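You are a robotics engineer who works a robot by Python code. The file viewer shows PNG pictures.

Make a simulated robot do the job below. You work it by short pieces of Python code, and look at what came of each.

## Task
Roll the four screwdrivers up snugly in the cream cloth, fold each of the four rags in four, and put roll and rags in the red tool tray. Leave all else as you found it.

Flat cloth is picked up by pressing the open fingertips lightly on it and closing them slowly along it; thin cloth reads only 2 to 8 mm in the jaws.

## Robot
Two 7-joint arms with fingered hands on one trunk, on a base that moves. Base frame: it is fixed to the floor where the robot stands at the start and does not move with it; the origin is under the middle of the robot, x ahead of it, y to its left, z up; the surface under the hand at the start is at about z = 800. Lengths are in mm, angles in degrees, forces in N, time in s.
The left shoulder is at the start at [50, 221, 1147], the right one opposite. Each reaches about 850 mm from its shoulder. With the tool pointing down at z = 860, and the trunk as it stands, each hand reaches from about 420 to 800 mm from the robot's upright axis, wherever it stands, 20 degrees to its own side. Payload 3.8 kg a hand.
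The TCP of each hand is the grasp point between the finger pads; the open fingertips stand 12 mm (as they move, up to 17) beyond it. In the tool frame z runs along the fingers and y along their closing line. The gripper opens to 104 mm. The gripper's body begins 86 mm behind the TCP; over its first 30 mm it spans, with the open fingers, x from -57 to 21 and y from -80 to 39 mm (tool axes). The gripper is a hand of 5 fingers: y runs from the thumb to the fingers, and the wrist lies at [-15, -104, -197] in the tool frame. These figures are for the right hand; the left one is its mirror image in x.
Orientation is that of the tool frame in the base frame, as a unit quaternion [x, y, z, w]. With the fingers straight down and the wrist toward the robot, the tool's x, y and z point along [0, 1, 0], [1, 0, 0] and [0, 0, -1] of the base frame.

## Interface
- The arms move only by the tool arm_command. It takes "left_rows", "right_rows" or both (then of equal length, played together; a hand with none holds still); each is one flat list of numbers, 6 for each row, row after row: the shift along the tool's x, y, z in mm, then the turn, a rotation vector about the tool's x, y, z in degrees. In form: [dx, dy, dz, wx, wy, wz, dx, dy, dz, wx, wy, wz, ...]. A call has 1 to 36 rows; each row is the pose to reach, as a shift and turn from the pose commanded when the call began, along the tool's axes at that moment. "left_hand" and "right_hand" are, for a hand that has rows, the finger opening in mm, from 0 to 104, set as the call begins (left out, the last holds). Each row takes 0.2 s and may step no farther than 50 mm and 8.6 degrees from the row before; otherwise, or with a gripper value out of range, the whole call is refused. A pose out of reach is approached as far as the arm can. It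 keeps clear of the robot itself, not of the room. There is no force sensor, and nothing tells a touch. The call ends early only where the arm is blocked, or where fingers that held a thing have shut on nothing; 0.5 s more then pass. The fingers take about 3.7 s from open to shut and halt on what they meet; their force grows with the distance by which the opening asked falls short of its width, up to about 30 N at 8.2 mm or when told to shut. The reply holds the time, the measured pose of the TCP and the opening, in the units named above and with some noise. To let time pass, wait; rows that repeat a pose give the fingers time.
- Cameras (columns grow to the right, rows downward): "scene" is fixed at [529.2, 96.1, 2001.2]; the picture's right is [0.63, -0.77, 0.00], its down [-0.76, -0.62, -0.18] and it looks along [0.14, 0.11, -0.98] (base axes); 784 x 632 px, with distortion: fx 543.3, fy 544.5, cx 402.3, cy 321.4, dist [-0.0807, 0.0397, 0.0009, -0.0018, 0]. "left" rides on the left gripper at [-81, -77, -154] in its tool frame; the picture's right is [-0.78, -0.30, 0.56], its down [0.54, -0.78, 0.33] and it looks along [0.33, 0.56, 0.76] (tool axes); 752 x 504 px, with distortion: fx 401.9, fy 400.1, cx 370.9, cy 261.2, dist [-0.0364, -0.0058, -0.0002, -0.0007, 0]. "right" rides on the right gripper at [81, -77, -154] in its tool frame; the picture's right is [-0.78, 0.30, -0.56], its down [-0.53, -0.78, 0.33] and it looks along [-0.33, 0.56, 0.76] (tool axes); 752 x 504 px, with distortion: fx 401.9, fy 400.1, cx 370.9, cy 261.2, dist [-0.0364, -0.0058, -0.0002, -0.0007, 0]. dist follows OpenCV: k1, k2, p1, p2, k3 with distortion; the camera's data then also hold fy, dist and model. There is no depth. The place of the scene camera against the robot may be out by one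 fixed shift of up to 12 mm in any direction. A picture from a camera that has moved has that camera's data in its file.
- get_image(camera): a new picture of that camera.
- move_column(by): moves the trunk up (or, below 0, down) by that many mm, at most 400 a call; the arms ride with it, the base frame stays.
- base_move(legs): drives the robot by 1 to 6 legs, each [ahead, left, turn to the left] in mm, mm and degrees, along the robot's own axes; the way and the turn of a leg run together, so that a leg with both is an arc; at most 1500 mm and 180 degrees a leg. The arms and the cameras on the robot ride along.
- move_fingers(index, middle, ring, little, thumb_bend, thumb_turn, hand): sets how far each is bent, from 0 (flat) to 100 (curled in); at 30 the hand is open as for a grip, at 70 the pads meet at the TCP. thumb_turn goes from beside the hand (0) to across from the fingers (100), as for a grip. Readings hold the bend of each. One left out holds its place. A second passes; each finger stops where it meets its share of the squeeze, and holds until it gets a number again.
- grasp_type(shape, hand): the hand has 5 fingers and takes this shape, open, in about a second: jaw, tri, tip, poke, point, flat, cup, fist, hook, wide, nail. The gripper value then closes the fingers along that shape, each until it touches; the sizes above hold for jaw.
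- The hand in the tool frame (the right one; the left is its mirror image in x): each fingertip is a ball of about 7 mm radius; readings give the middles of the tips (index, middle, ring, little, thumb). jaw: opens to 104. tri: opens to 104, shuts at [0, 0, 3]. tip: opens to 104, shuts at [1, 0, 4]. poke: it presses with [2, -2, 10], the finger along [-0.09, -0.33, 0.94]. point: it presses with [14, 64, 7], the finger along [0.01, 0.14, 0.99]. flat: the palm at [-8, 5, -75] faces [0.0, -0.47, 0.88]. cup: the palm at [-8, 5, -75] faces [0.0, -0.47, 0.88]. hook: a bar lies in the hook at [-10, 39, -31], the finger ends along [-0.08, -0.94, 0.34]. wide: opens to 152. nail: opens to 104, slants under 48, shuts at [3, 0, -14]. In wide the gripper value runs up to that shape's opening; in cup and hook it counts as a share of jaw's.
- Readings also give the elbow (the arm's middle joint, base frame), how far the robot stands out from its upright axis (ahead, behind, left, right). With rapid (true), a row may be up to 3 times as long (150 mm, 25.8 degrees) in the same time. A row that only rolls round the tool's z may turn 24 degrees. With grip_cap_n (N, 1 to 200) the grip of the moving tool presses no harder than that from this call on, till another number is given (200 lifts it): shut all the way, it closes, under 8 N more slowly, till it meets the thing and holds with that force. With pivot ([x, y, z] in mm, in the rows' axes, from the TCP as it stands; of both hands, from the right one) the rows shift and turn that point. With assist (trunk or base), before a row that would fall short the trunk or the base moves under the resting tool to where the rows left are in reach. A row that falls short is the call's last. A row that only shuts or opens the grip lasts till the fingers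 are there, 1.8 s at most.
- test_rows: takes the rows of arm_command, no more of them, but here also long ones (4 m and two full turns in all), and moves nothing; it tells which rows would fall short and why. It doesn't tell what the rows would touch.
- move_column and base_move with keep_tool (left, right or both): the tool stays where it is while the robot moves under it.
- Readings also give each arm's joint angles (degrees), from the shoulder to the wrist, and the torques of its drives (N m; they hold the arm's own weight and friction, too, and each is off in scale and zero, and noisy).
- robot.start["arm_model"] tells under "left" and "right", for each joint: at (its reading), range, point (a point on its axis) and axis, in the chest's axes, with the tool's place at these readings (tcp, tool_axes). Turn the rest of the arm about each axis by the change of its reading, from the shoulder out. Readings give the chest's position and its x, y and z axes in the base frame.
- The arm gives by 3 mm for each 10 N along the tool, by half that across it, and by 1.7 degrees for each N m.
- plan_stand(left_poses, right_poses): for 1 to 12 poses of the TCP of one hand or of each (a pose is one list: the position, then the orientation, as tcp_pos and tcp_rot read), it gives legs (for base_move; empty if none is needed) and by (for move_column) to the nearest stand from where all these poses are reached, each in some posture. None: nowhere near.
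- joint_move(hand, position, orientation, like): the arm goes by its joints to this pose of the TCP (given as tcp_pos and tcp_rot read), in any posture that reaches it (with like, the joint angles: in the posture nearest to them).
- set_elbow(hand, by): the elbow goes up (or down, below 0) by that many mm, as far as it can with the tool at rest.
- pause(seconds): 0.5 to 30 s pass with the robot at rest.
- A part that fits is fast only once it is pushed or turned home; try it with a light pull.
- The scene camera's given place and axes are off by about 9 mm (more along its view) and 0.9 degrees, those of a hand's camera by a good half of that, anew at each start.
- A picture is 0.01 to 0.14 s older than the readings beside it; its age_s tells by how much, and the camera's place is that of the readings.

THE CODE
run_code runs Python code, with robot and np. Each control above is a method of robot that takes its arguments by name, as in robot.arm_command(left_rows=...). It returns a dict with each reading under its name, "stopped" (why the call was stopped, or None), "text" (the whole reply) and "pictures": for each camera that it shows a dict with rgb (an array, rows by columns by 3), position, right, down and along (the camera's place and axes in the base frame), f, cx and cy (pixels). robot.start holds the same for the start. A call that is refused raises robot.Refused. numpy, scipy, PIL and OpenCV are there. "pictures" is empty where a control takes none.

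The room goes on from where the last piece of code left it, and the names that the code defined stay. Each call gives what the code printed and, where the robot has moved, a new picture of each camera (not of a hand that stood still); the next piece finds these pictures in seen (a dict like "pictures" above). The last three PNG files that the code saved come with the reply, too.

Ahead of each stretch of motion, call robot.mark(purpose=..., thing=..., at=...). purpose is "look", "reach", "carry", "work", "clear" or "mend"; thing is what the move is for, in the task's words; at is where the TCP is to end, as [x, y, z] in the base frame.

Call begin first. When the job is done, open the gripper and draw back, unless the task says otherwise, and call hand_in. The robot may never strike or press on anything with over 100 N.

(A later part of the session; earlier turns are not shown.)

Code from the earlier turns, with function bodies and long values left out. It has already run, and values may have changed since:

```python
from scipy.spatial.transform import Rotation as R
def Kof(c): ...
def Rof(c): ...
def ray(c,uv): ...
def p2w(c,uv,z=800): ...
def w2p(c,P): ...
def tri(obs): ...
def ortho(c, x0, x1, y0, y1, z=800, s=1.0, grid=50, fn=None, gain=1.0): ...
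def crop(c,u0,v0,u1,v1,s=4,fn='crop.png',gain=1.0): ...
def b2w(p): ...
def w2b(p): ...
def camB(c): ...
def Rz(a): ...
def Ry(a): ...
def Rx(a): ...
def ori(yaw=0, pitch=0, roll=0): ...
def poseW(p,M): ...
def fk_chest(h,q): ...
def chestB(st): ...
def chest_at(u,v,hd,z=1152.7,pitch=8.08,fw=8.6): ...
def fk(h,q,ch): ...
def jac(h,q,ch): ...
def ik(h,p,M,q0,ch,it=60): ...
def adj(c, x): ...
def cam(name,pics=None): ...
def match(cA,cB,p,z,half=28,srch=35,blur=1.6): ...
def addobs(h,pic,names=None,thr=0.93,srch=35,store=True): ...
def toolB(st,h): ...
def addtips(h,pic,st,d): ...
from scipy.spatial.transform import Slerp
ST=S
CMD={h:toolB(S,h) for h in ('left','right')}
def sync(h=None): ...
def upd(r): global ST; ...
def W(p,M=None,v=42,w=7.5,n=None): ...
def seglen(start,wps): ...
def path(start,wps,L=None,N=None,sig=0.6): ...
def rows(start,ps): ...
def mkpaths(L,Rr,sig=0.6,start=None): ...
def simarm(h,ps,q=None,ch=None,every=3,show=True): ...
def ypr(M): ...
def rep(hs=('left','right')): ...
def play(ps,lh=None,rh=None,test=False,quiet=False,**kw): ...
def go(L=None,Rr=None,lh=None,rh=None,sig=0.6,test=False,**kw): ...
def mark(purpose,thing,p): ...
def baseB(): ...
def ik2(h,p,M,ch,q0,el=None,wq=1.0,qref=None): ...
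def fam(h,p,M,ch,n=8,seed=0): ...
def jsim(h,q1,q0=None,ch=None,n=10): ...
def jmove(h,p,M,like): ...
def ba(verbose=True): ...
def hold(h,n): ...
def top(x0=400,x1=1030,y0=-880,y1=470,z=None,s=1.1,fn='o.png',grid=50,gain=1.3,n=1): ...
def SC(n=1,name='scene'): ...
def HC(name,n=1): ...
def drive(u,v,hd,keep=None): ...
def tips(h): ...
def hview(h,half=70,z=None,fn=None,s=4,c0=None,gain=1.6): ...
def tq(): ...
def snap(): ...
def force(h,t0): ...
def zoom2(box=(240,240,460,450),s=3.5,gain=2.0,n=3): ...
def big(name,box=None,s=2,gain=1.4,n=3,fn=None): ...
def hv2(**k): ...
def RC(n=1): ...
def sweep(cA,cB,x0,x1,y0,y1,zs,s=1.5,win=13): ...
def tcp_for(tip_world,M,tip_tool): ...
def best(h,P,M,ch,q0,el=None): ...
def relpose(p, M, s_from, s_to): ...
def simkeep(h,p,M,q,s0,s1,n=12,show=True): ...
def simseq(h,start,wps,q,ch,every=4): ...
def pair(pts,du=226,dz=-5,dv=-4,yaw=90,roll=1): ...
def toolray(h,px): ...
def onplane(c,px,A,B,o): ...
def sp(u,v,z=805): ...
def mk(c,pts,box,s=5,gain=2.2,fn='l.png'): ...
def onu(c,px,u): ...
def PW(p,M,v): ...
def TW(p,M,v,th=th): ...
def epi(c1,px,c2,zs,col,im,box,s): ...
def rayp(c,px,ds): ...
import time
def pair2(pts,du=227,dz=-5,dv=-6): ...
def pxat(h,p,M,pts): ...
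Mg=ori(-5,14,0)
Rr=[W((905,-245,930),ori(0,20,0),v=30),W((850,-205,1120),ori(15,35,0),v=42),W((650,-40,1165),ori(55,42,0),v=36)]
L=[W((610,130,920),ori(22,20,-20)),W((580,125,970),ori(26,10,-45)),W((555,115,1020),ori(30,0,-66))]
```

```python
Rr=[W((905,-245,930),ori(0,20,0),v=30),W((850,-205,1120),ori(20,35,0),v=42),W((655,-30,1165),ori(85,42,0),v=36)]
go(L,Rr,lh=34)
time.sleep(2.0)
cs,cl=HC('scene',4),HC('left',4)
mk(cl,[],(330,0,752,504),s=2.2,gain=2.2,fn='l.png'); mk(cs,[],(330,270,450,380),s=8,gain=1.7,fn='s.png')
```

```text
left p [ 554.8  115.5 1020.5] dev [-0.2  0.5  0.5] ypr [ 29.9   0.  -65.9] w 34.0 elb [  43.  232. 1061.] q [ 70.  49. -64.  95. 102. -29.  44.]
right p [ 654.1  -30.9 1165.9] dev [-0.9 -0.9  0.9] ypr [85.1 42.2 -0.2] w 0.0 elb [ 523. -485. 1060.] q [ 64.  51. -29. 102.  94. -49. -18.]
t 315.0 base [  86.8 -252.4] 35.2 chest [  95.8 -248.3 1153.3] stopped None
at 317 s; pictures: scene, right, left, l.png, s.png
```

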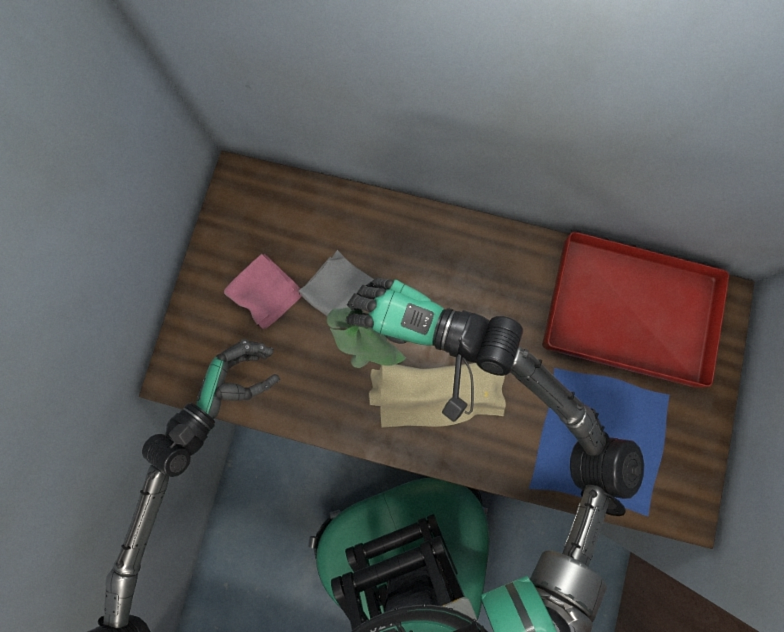

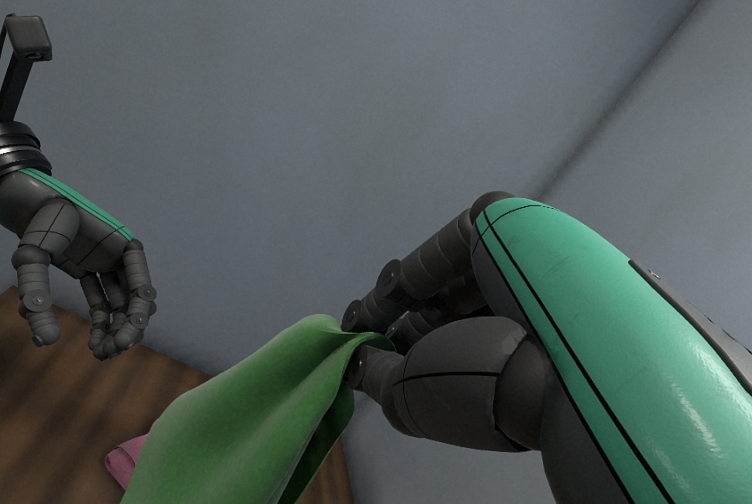

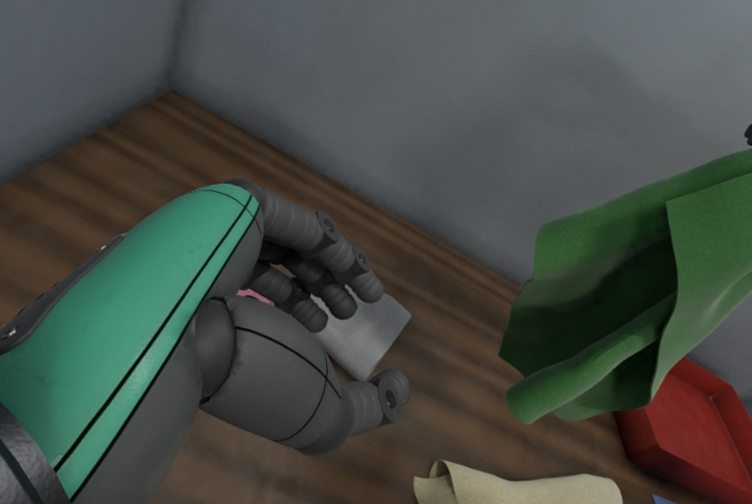

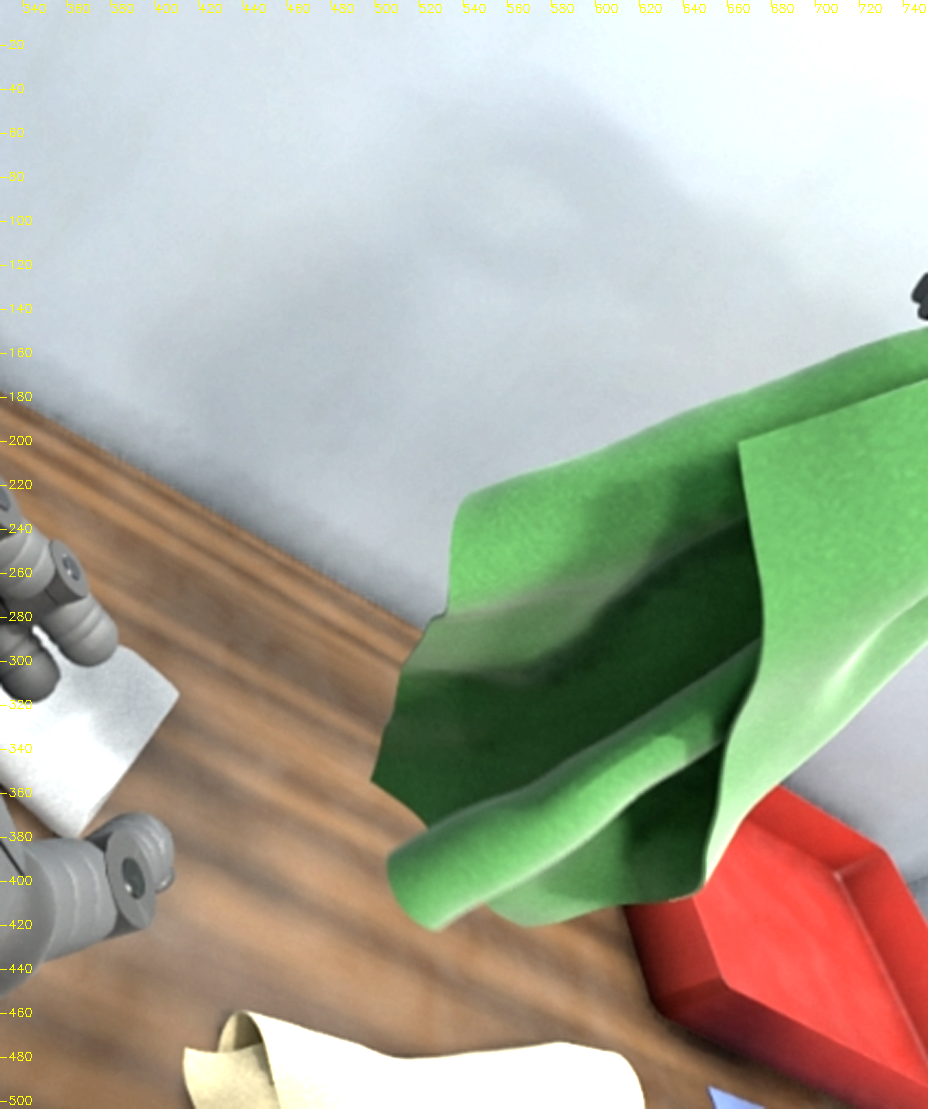

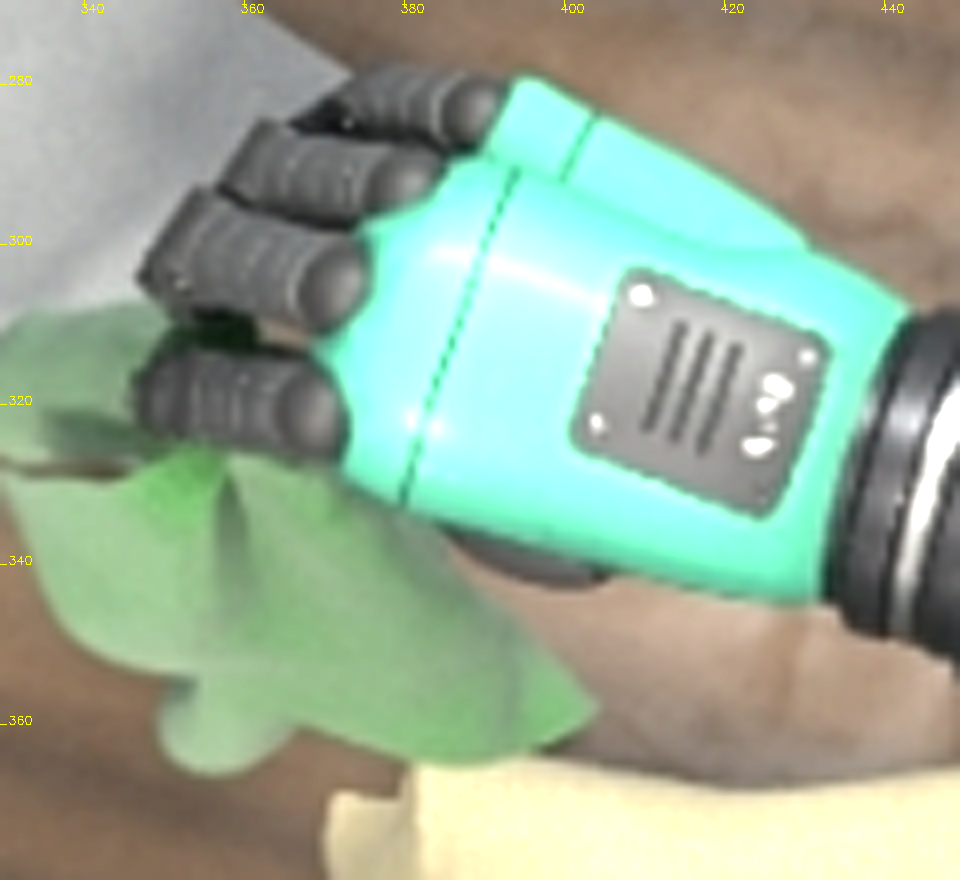

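```python
mk(cs,[],(315,290,395,375),s=11,gain=1.7,fn='s.png')
P,e=tri([(cl,np.array((666.,201))),(cs,np.array((329.,329)))]); print(P.round(1),e)
for a,b in [((672,250),(333,340)),((676,290),(340,351)),((750,173),(346,329))]:
    Q,e=tri([(cl,np.array(a,float)),(cs,np.array(b,float))]); print(a,Q.round(1),e)
```

```text
[ 627.7   12.5 1123.7] [array([0.7, 1.1]), array([-0.2, -0.3])]
(672, 250) [ 611.7    2.1 1110.6] [array([-1.7, -2.6]), array([0.5, 0.8])]
(676, 290) [ 599.1  -10.8 1098.6] [array([0., 0.]), array([-0., -0.])]
(750, 173) [ 632.8  -15.8 1154.8] [array([5.8, 7.8]), array([-1.7, -2.5])]
at 317 s; pictures: s.png
```

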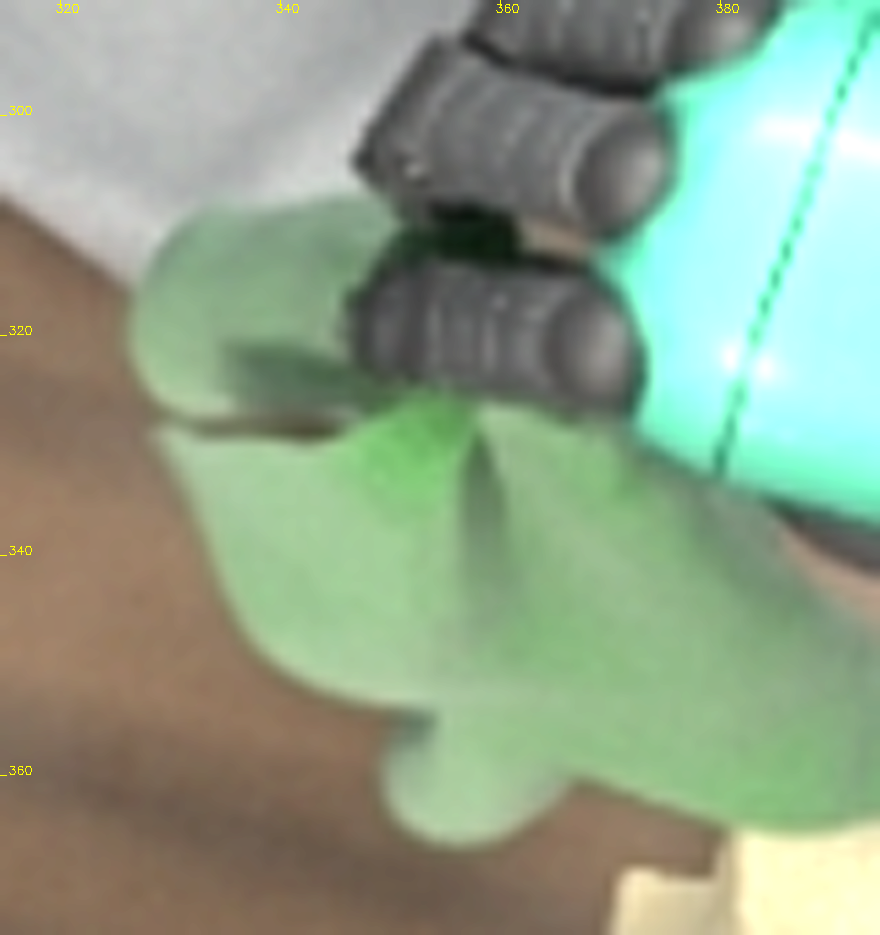

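```python
def frame(z,y):
    z=np.array(z,float); z/=np.linalg.norm(z); y=np.array(y,float); y-=z*(y@z); y/=np.linalg.norm(y); return np.c_[np.cross(y,z),y,z]
pR0=toolB(ST,'right')[0]; pR1=np.array([605,0,1205.])
B1=pR1+Rz(30)@(P-pR0); print(B1)
Mg=frame((0.02,-0.97,-0.2),(0.92,0.05,-0.38)); print(Mg.round(2))
pre=B1-Mg[:,2]*50
go([W((550,115,1100),Slerp([0,1],R.from_matrix([CMD['left'][1],Mg]))(0.5).as_matrix()),W(pre,Mg)],[W((pR0+pR1)/2,ori(100,42,0),w=5),W(pR1,ori(115,42,0),w=5)],test=True)
```

```text
[ 560.5   24.4 1162.8]
[[-0.4  0.9  0. ]
 [ 0.2  0.1 -1. ]
 [-0.9 -0.4 -0.2]]
left 0 [ 554.1  115.  1035.1] q [ 72.  48. -62.  93. 105. -33.  43.] err 0.0 0.0 elb [  49.  232. 1065.] wr [ 376.  233. 1104.]
left 3 [ 551.9  107.1 1112. ] q [ 81.  40. -58.  80. 119. -56.  42.] err 0.0 0.0 elb [  96.  228. 1093.] wr [ 410.  265. 1183.]
left 6 [ 559.5   73.4 1172.9] q [ 90.  30. -58.  66. 125. -70.  46.] err 0.0 0.0 elb [ 148.  208. 1125.] wr [ 453.  259. 1238.]
right 0 [ 650.2  -27.3 1168.9] q [ 65.  49. -29.  99.  97. -51. -22.] err 0.0 0.0 elb [ 526. -476. 1060.] wr [ 657. -237. 1246.]
right 3 [ 625.5  -12.9 1188.7] q [ 71.  41. -28.  89. 109. -63. -35.] err 0.0 0.0 elb [ 536. -431. 1067.] wr [ 685. -214. 1265.]
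right 6 [ 605.    0. 1205.] q [ 78.  33. -29.  77. 115. -75. -43.] err 0.0 0.0 elb [ 541. -388. 1084.] wr [ 707. -184. 1282.]
7 rows: every row is in reach
left fingertips at the last pose, as now bent (base frame): [[499.0, 312.0, 1169.0], [492.0, 312.0, 1154.0], [484.0, 315.0, 1139.0], [474.0, 328.0, 1127.0], [457.0, 290.0, 1182.0]]
right fingertips at the last pose, as now bent (base frame): [[538.0, 255.0, 1205.0], [552.0, 270.0, 1203.0], [565.0, 278.0, 1204.0], [580.0, 286.0, 1216.0], [548.0, 259.0, 1203.0]]
at 320 s; pictures: scene
```

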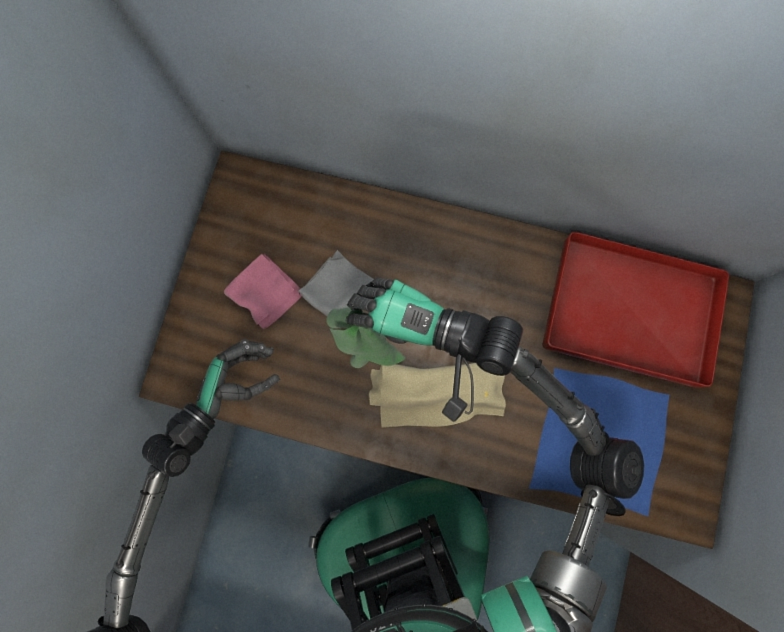

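```python
mark('reach','green rag',B1)
go([W((550,120,1100),Slerp([0,1],R.from_matrix([CMD['left'][1],Mg]))(0.5).as_matrix(),v=30),W(pre+[0,8,0],Mg,v=25)],[W((pR0+pR1)/2,ori(100,42,0),w=4),W(pR1,ori(115,42,0),w=4)])
time.sleep(1.5)
cs,cl,cr=HC('scene',4),HC('left',3),HC('right',3)
mk(cl,[],(300,120,640,480),s=3,gain=2.2,fn='l.png'); mk(cs,tips('left')[[0,4]],(255,310,365,400),s=9,gain=1.7,fn='s.png'); mk(cr,tips('left')[[0,4]],(130,200,420,504),s=3,gain=2.2,fn='r.png')
```

```text
left p [ 559.3   81.  1173. ] dev [-0.2 -0.4  0.1] ypr [  6.  -21.7 -77.1] w 34.0 elb [ 149.  207. 1126.] q [ 90.  29. -57.  64. 125. -72.  45.]
right p [ 604.6   -0.8 1206.1] dev [-0.4 -0.8  1.1] ypr [115.1  42.    0.1] w 0.0 elb [ 540. -387. 1084.] q [ 77.  33. -28.  77. 115. -75. -43.]
t 322.4 base [  86.8 -252.4] 35.2 chest [  95.7 -248.5 1153.8] stopped None
at 324 s; pictures: scene, right, left, l.png, s.png, r.png
```

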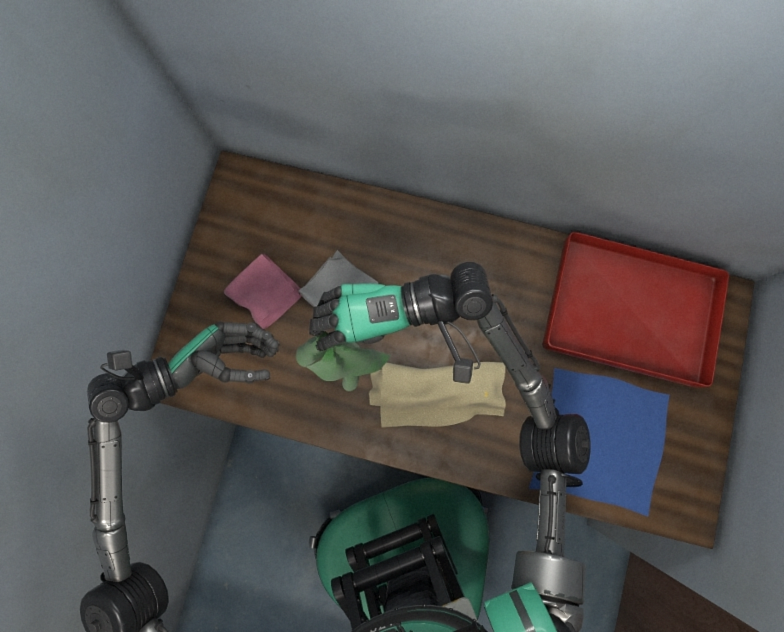

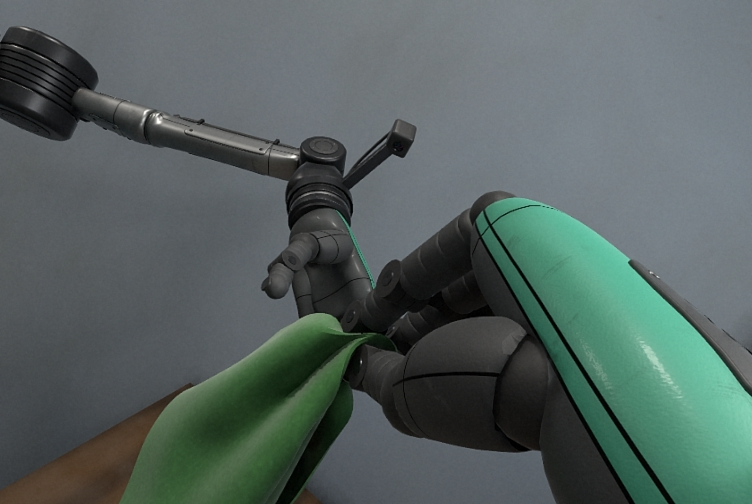

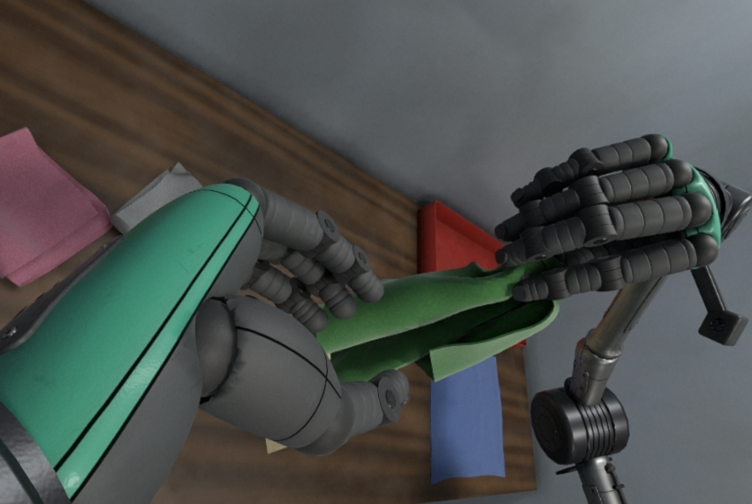

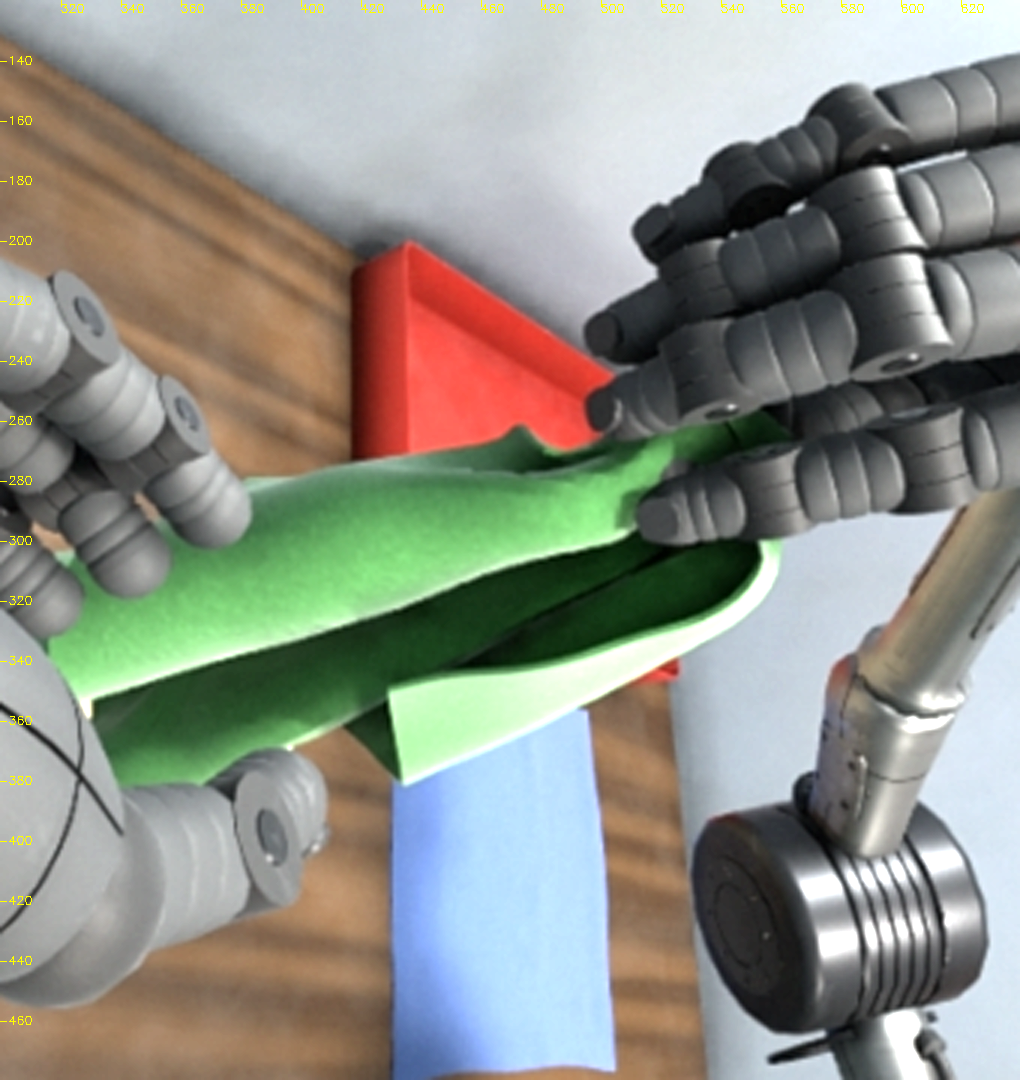

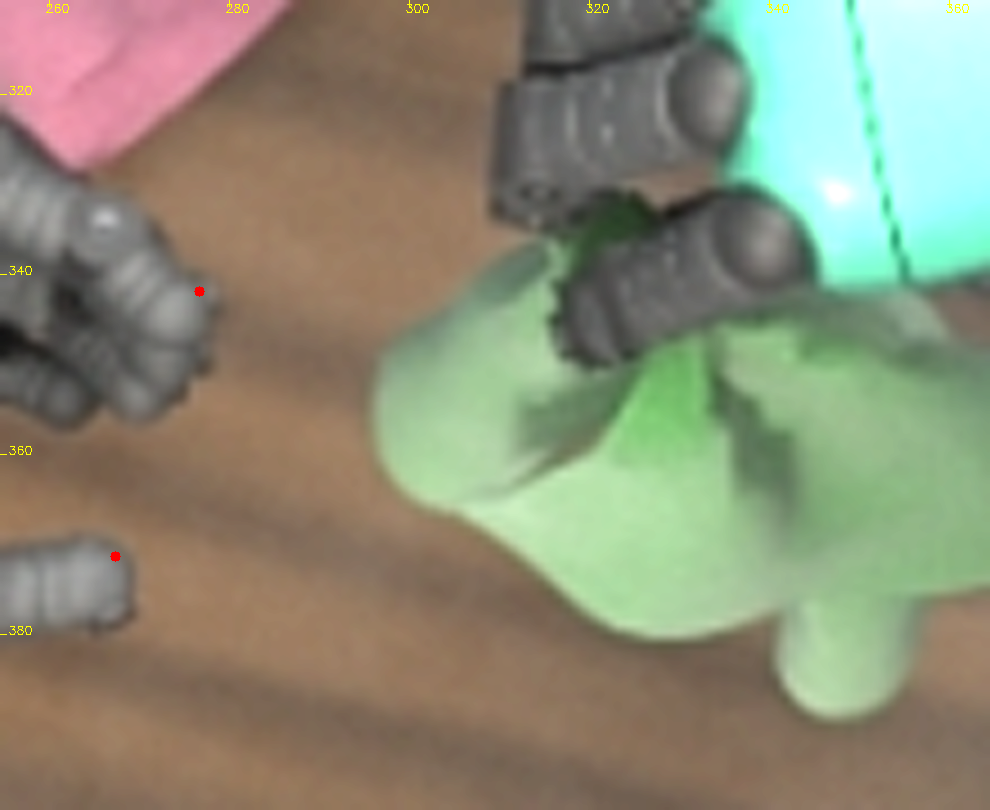

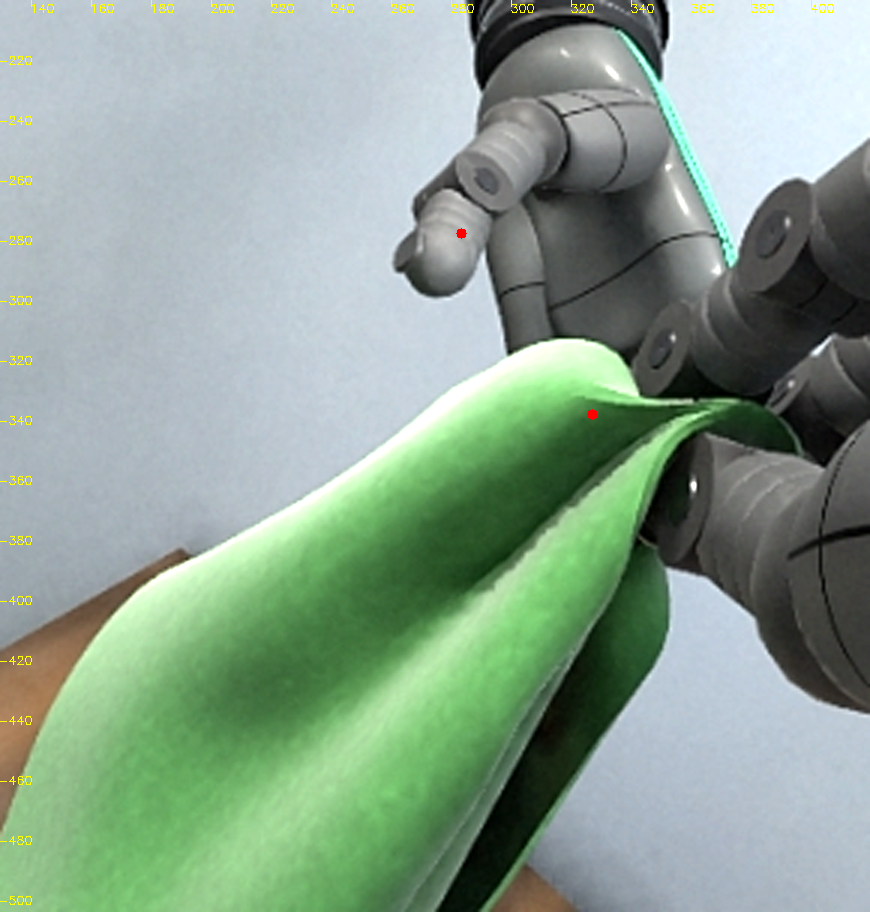

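```python
d=np.array([2.9,-2.8]); p,M=toolB(ST,'left')
for a,b in [((430,349),(303.5,366)),((434,381),(319,377)),((490,340),(321,359))]:
    Q,e=tri([(cl,np.array(a,float)),(cs,np.array(b,float)+d)]); print(Q.round(1),e,'tool',(M.T@(Q-p)).round(1))
print((M.T@(tips('right')-p).T).T.round())
```

```text
[ 563.    25.4 1163.2] [array([-0. , -0.1]), array([-0.,  0.])] tool [-2.8  1.6 56.5]
[ 551.     0.4 1146.4] [array([-0.2, -3.4]), array([-0.2,  1.3])] tool [12.4 -5.6 84.1]
[ 574.    -2.7 1185.6] [array([-0.6, -7.2]), array([-0.2,  2.8])] tool [-32.4   0.8  79.5]
[[-58.  15.  73.]
 [-62.  34.  65.]
 [-68.  47.  63.]
 [-85.  58.  60.]
 [-60.  24.  73.]]
at 324 s; pictures: none, as the robot has not moved
```

```python
Pg=CMD['left'][0]+CMD['left'][1]@np.array([-7,-3,70])
go([W(Pg,v=18)],lh=22)
big('left',box=(280,200,560,460),s=3.5,gain=2.2)
```

```text
left p [ 560.6   11.1 1166.4] dev [-0.2 -0.2  0.2] ypr [  6.  -21.7 -77.1] w 21.2 elb [ 146.  209. 1118.] q [ 88.  30. -60.  78. 122. -62.  54.]
t 325.6 base [  86.8 -252.4] 35.2 chest [  95.7 -248.5 1153.6] stopped None
at 326 s; pictures: scene, left, left.png
```

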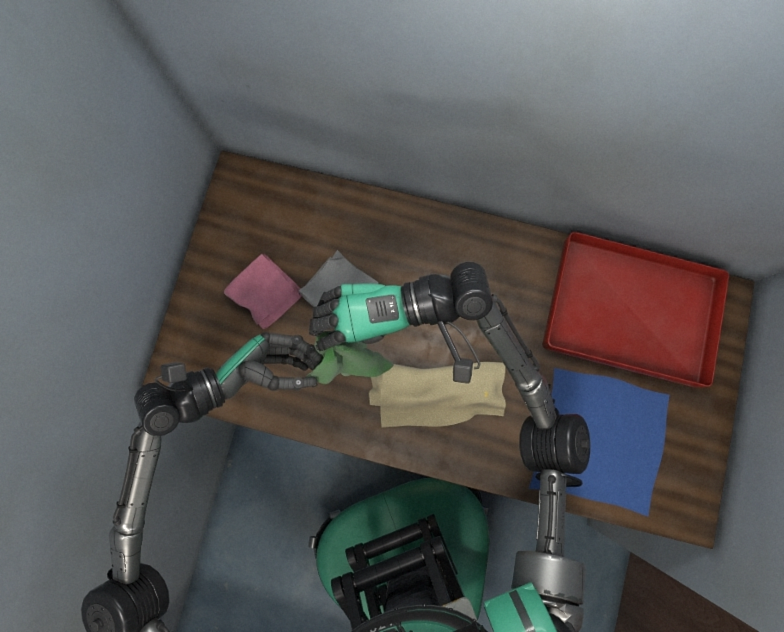

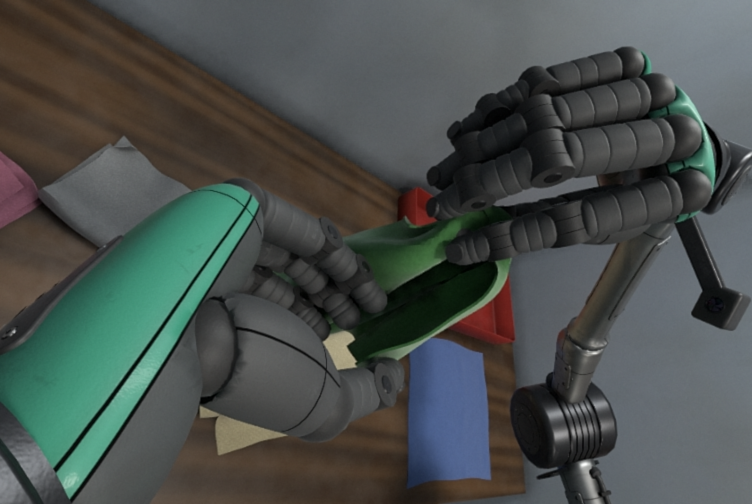

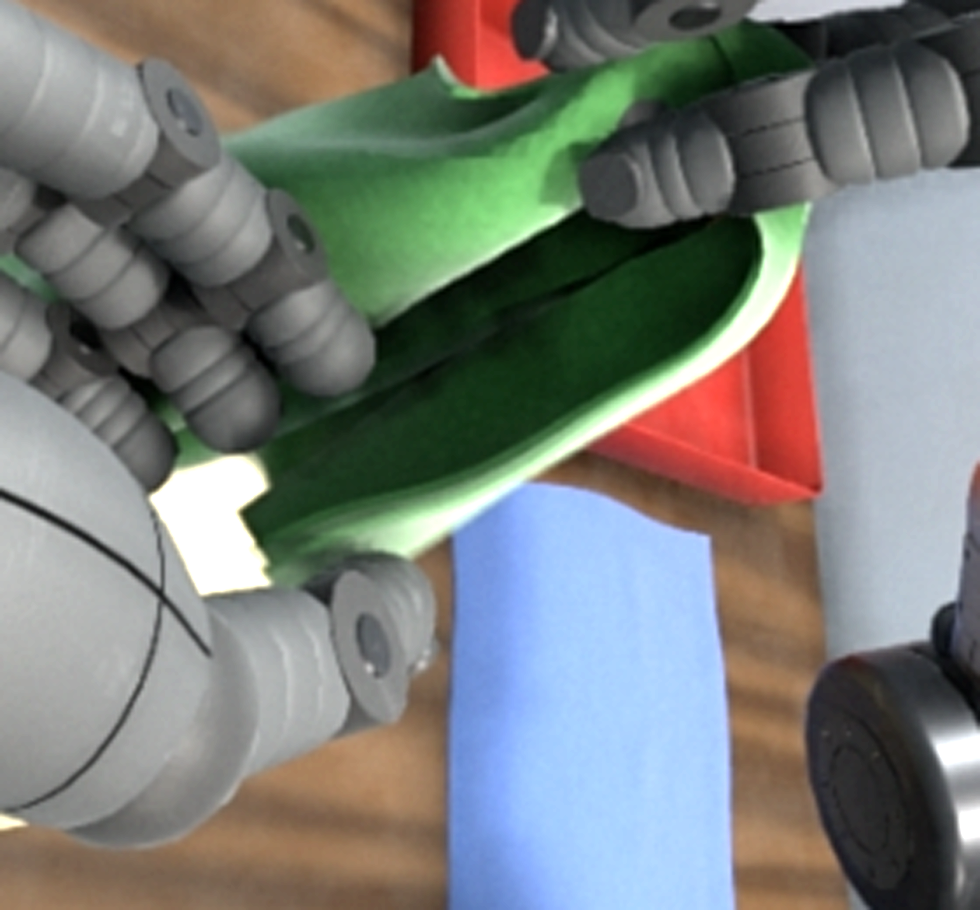

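```python
rep()
big('scene',box=(180,130,640,520),s=2.2,gain=1.4,fn='s.png')
big('left',s=1.4,gain=1.6,fn='l.png')
big('right',s=1.4,gain=1.6,fn='r.png')
print(tips('left')); print(tips('right'))
```

```text
left p [ 560.6   11.1 1166.4] dev [-0.2 -0.2  0.2] ypr [  6.  -21.7 -77.1] w 21.2 elb [ 146.  209. 1118.] q [ 88.  30. -60.  78. 122. -62.  54.]
right p [ 604.1   -0.8 1205.7] dev [-0.9 -0.8  0.7] ypr [115.   42.    0.2] w 0.0 elb [ 541. -387. 1083.] q [ 77.  33. -28.  78. 115. -75. -42.]
t 325.6 base [  86.8 -252.4] 35.2 chest [  95.7 -248.5 1153.6] stopped None
[[ 579.5    7.5 1164.6]
 [ 572.7   11.2 1148.7]
 [ 566.9   17.7 1133.7]
 [ 563.    33.  1122.2]
 [ 542.9    6.7 1173.1]]
[[ 596.4    0.6 1204.8]
 [ 614.9    9.6 1203.2]
 [ 629.7   10.8 1204. ]
 [ 646.1   12.  1215.9]
 [ 605.5    0.6 1203.3]]
at 327 s; pictures: s.png, l.png, r.png
```

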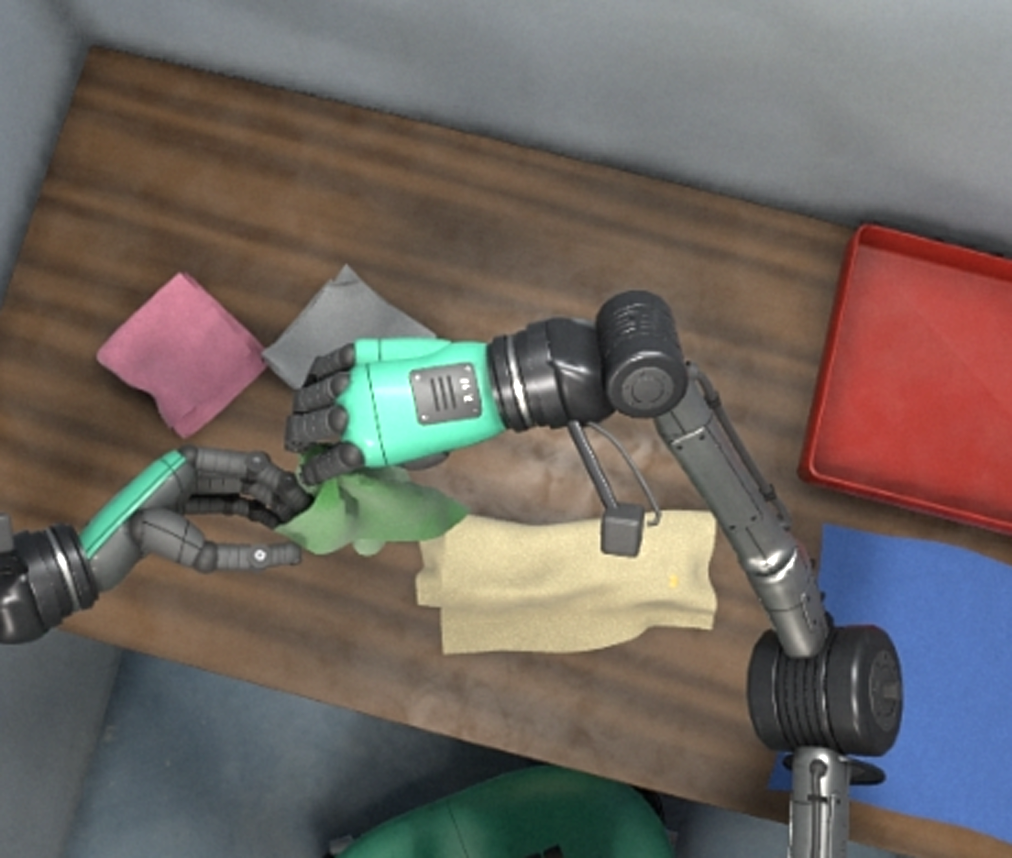

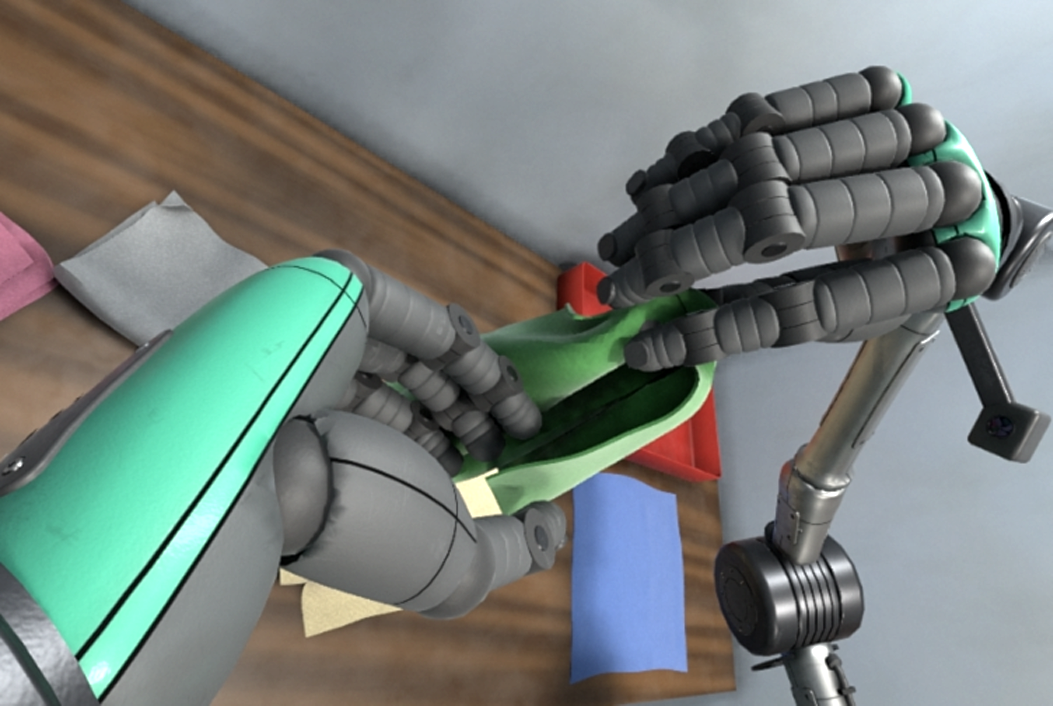

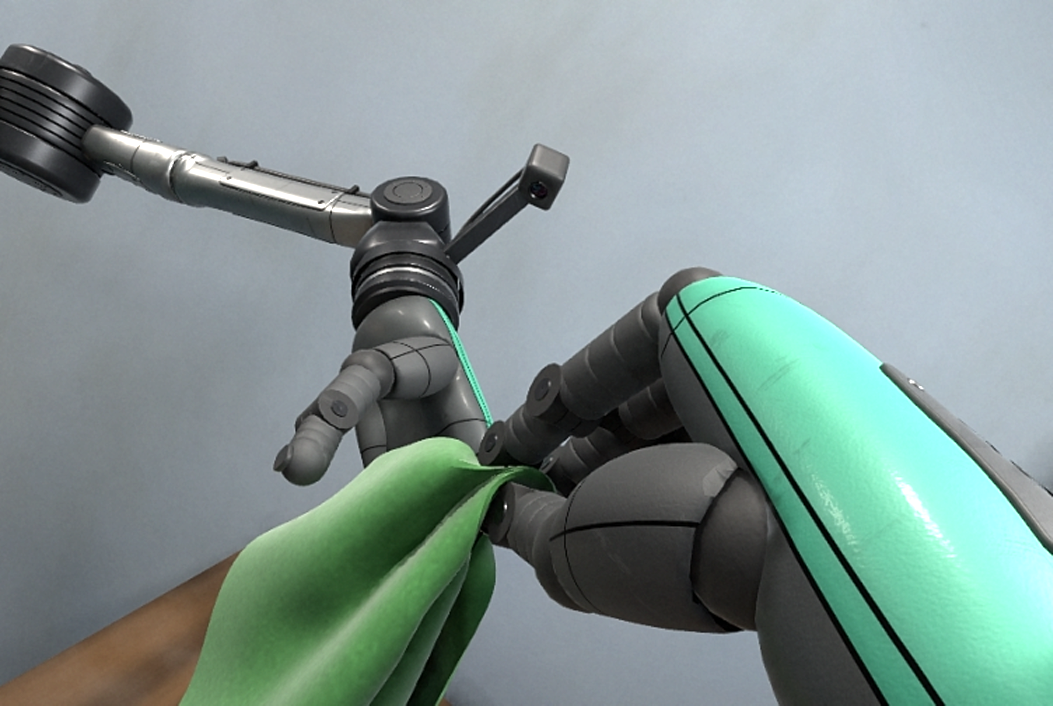

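```python
mark('reach','green rag corner',CMD['left'][0])
go([hold('left',6)],lh=0,sig=0,grip_cap_n=25)
big('left',box=(250,150,560,420),s=3,gain=1.6,fn='l.png')
big('right',box=(100,220,480,504),s=2.5,gain=1.6,fn='r.png')
big('scene',box=(270,290,420,410),s=6,gain=1.6,fn='s.png')
print(tips('left'))
```

```text
left p [ 560.5   11.4 1166.5] dev [-0.3  0.1  0.3] ypr [  6.  -21.7 -77.1] w 0.0 elb [ 146.  209. 1118.] q [ 88.  30. -60.  78. 122. -62.  54.]
t 329.6 base [  86.8 -252.4] 35.2 chest [  95.7 -248.5 1153.6] stopped None
[[ 565.4    7.3 1170.6]
 [ 557.5    9.8 1153.7]
 [ 548.6   15.3 1141.6]
 [ 545.6   31.  1129.5]
 [ 556.1    9.4 1164.9]]
at 331 s; pictures: scene, left, l.png, r.png, s.png
```

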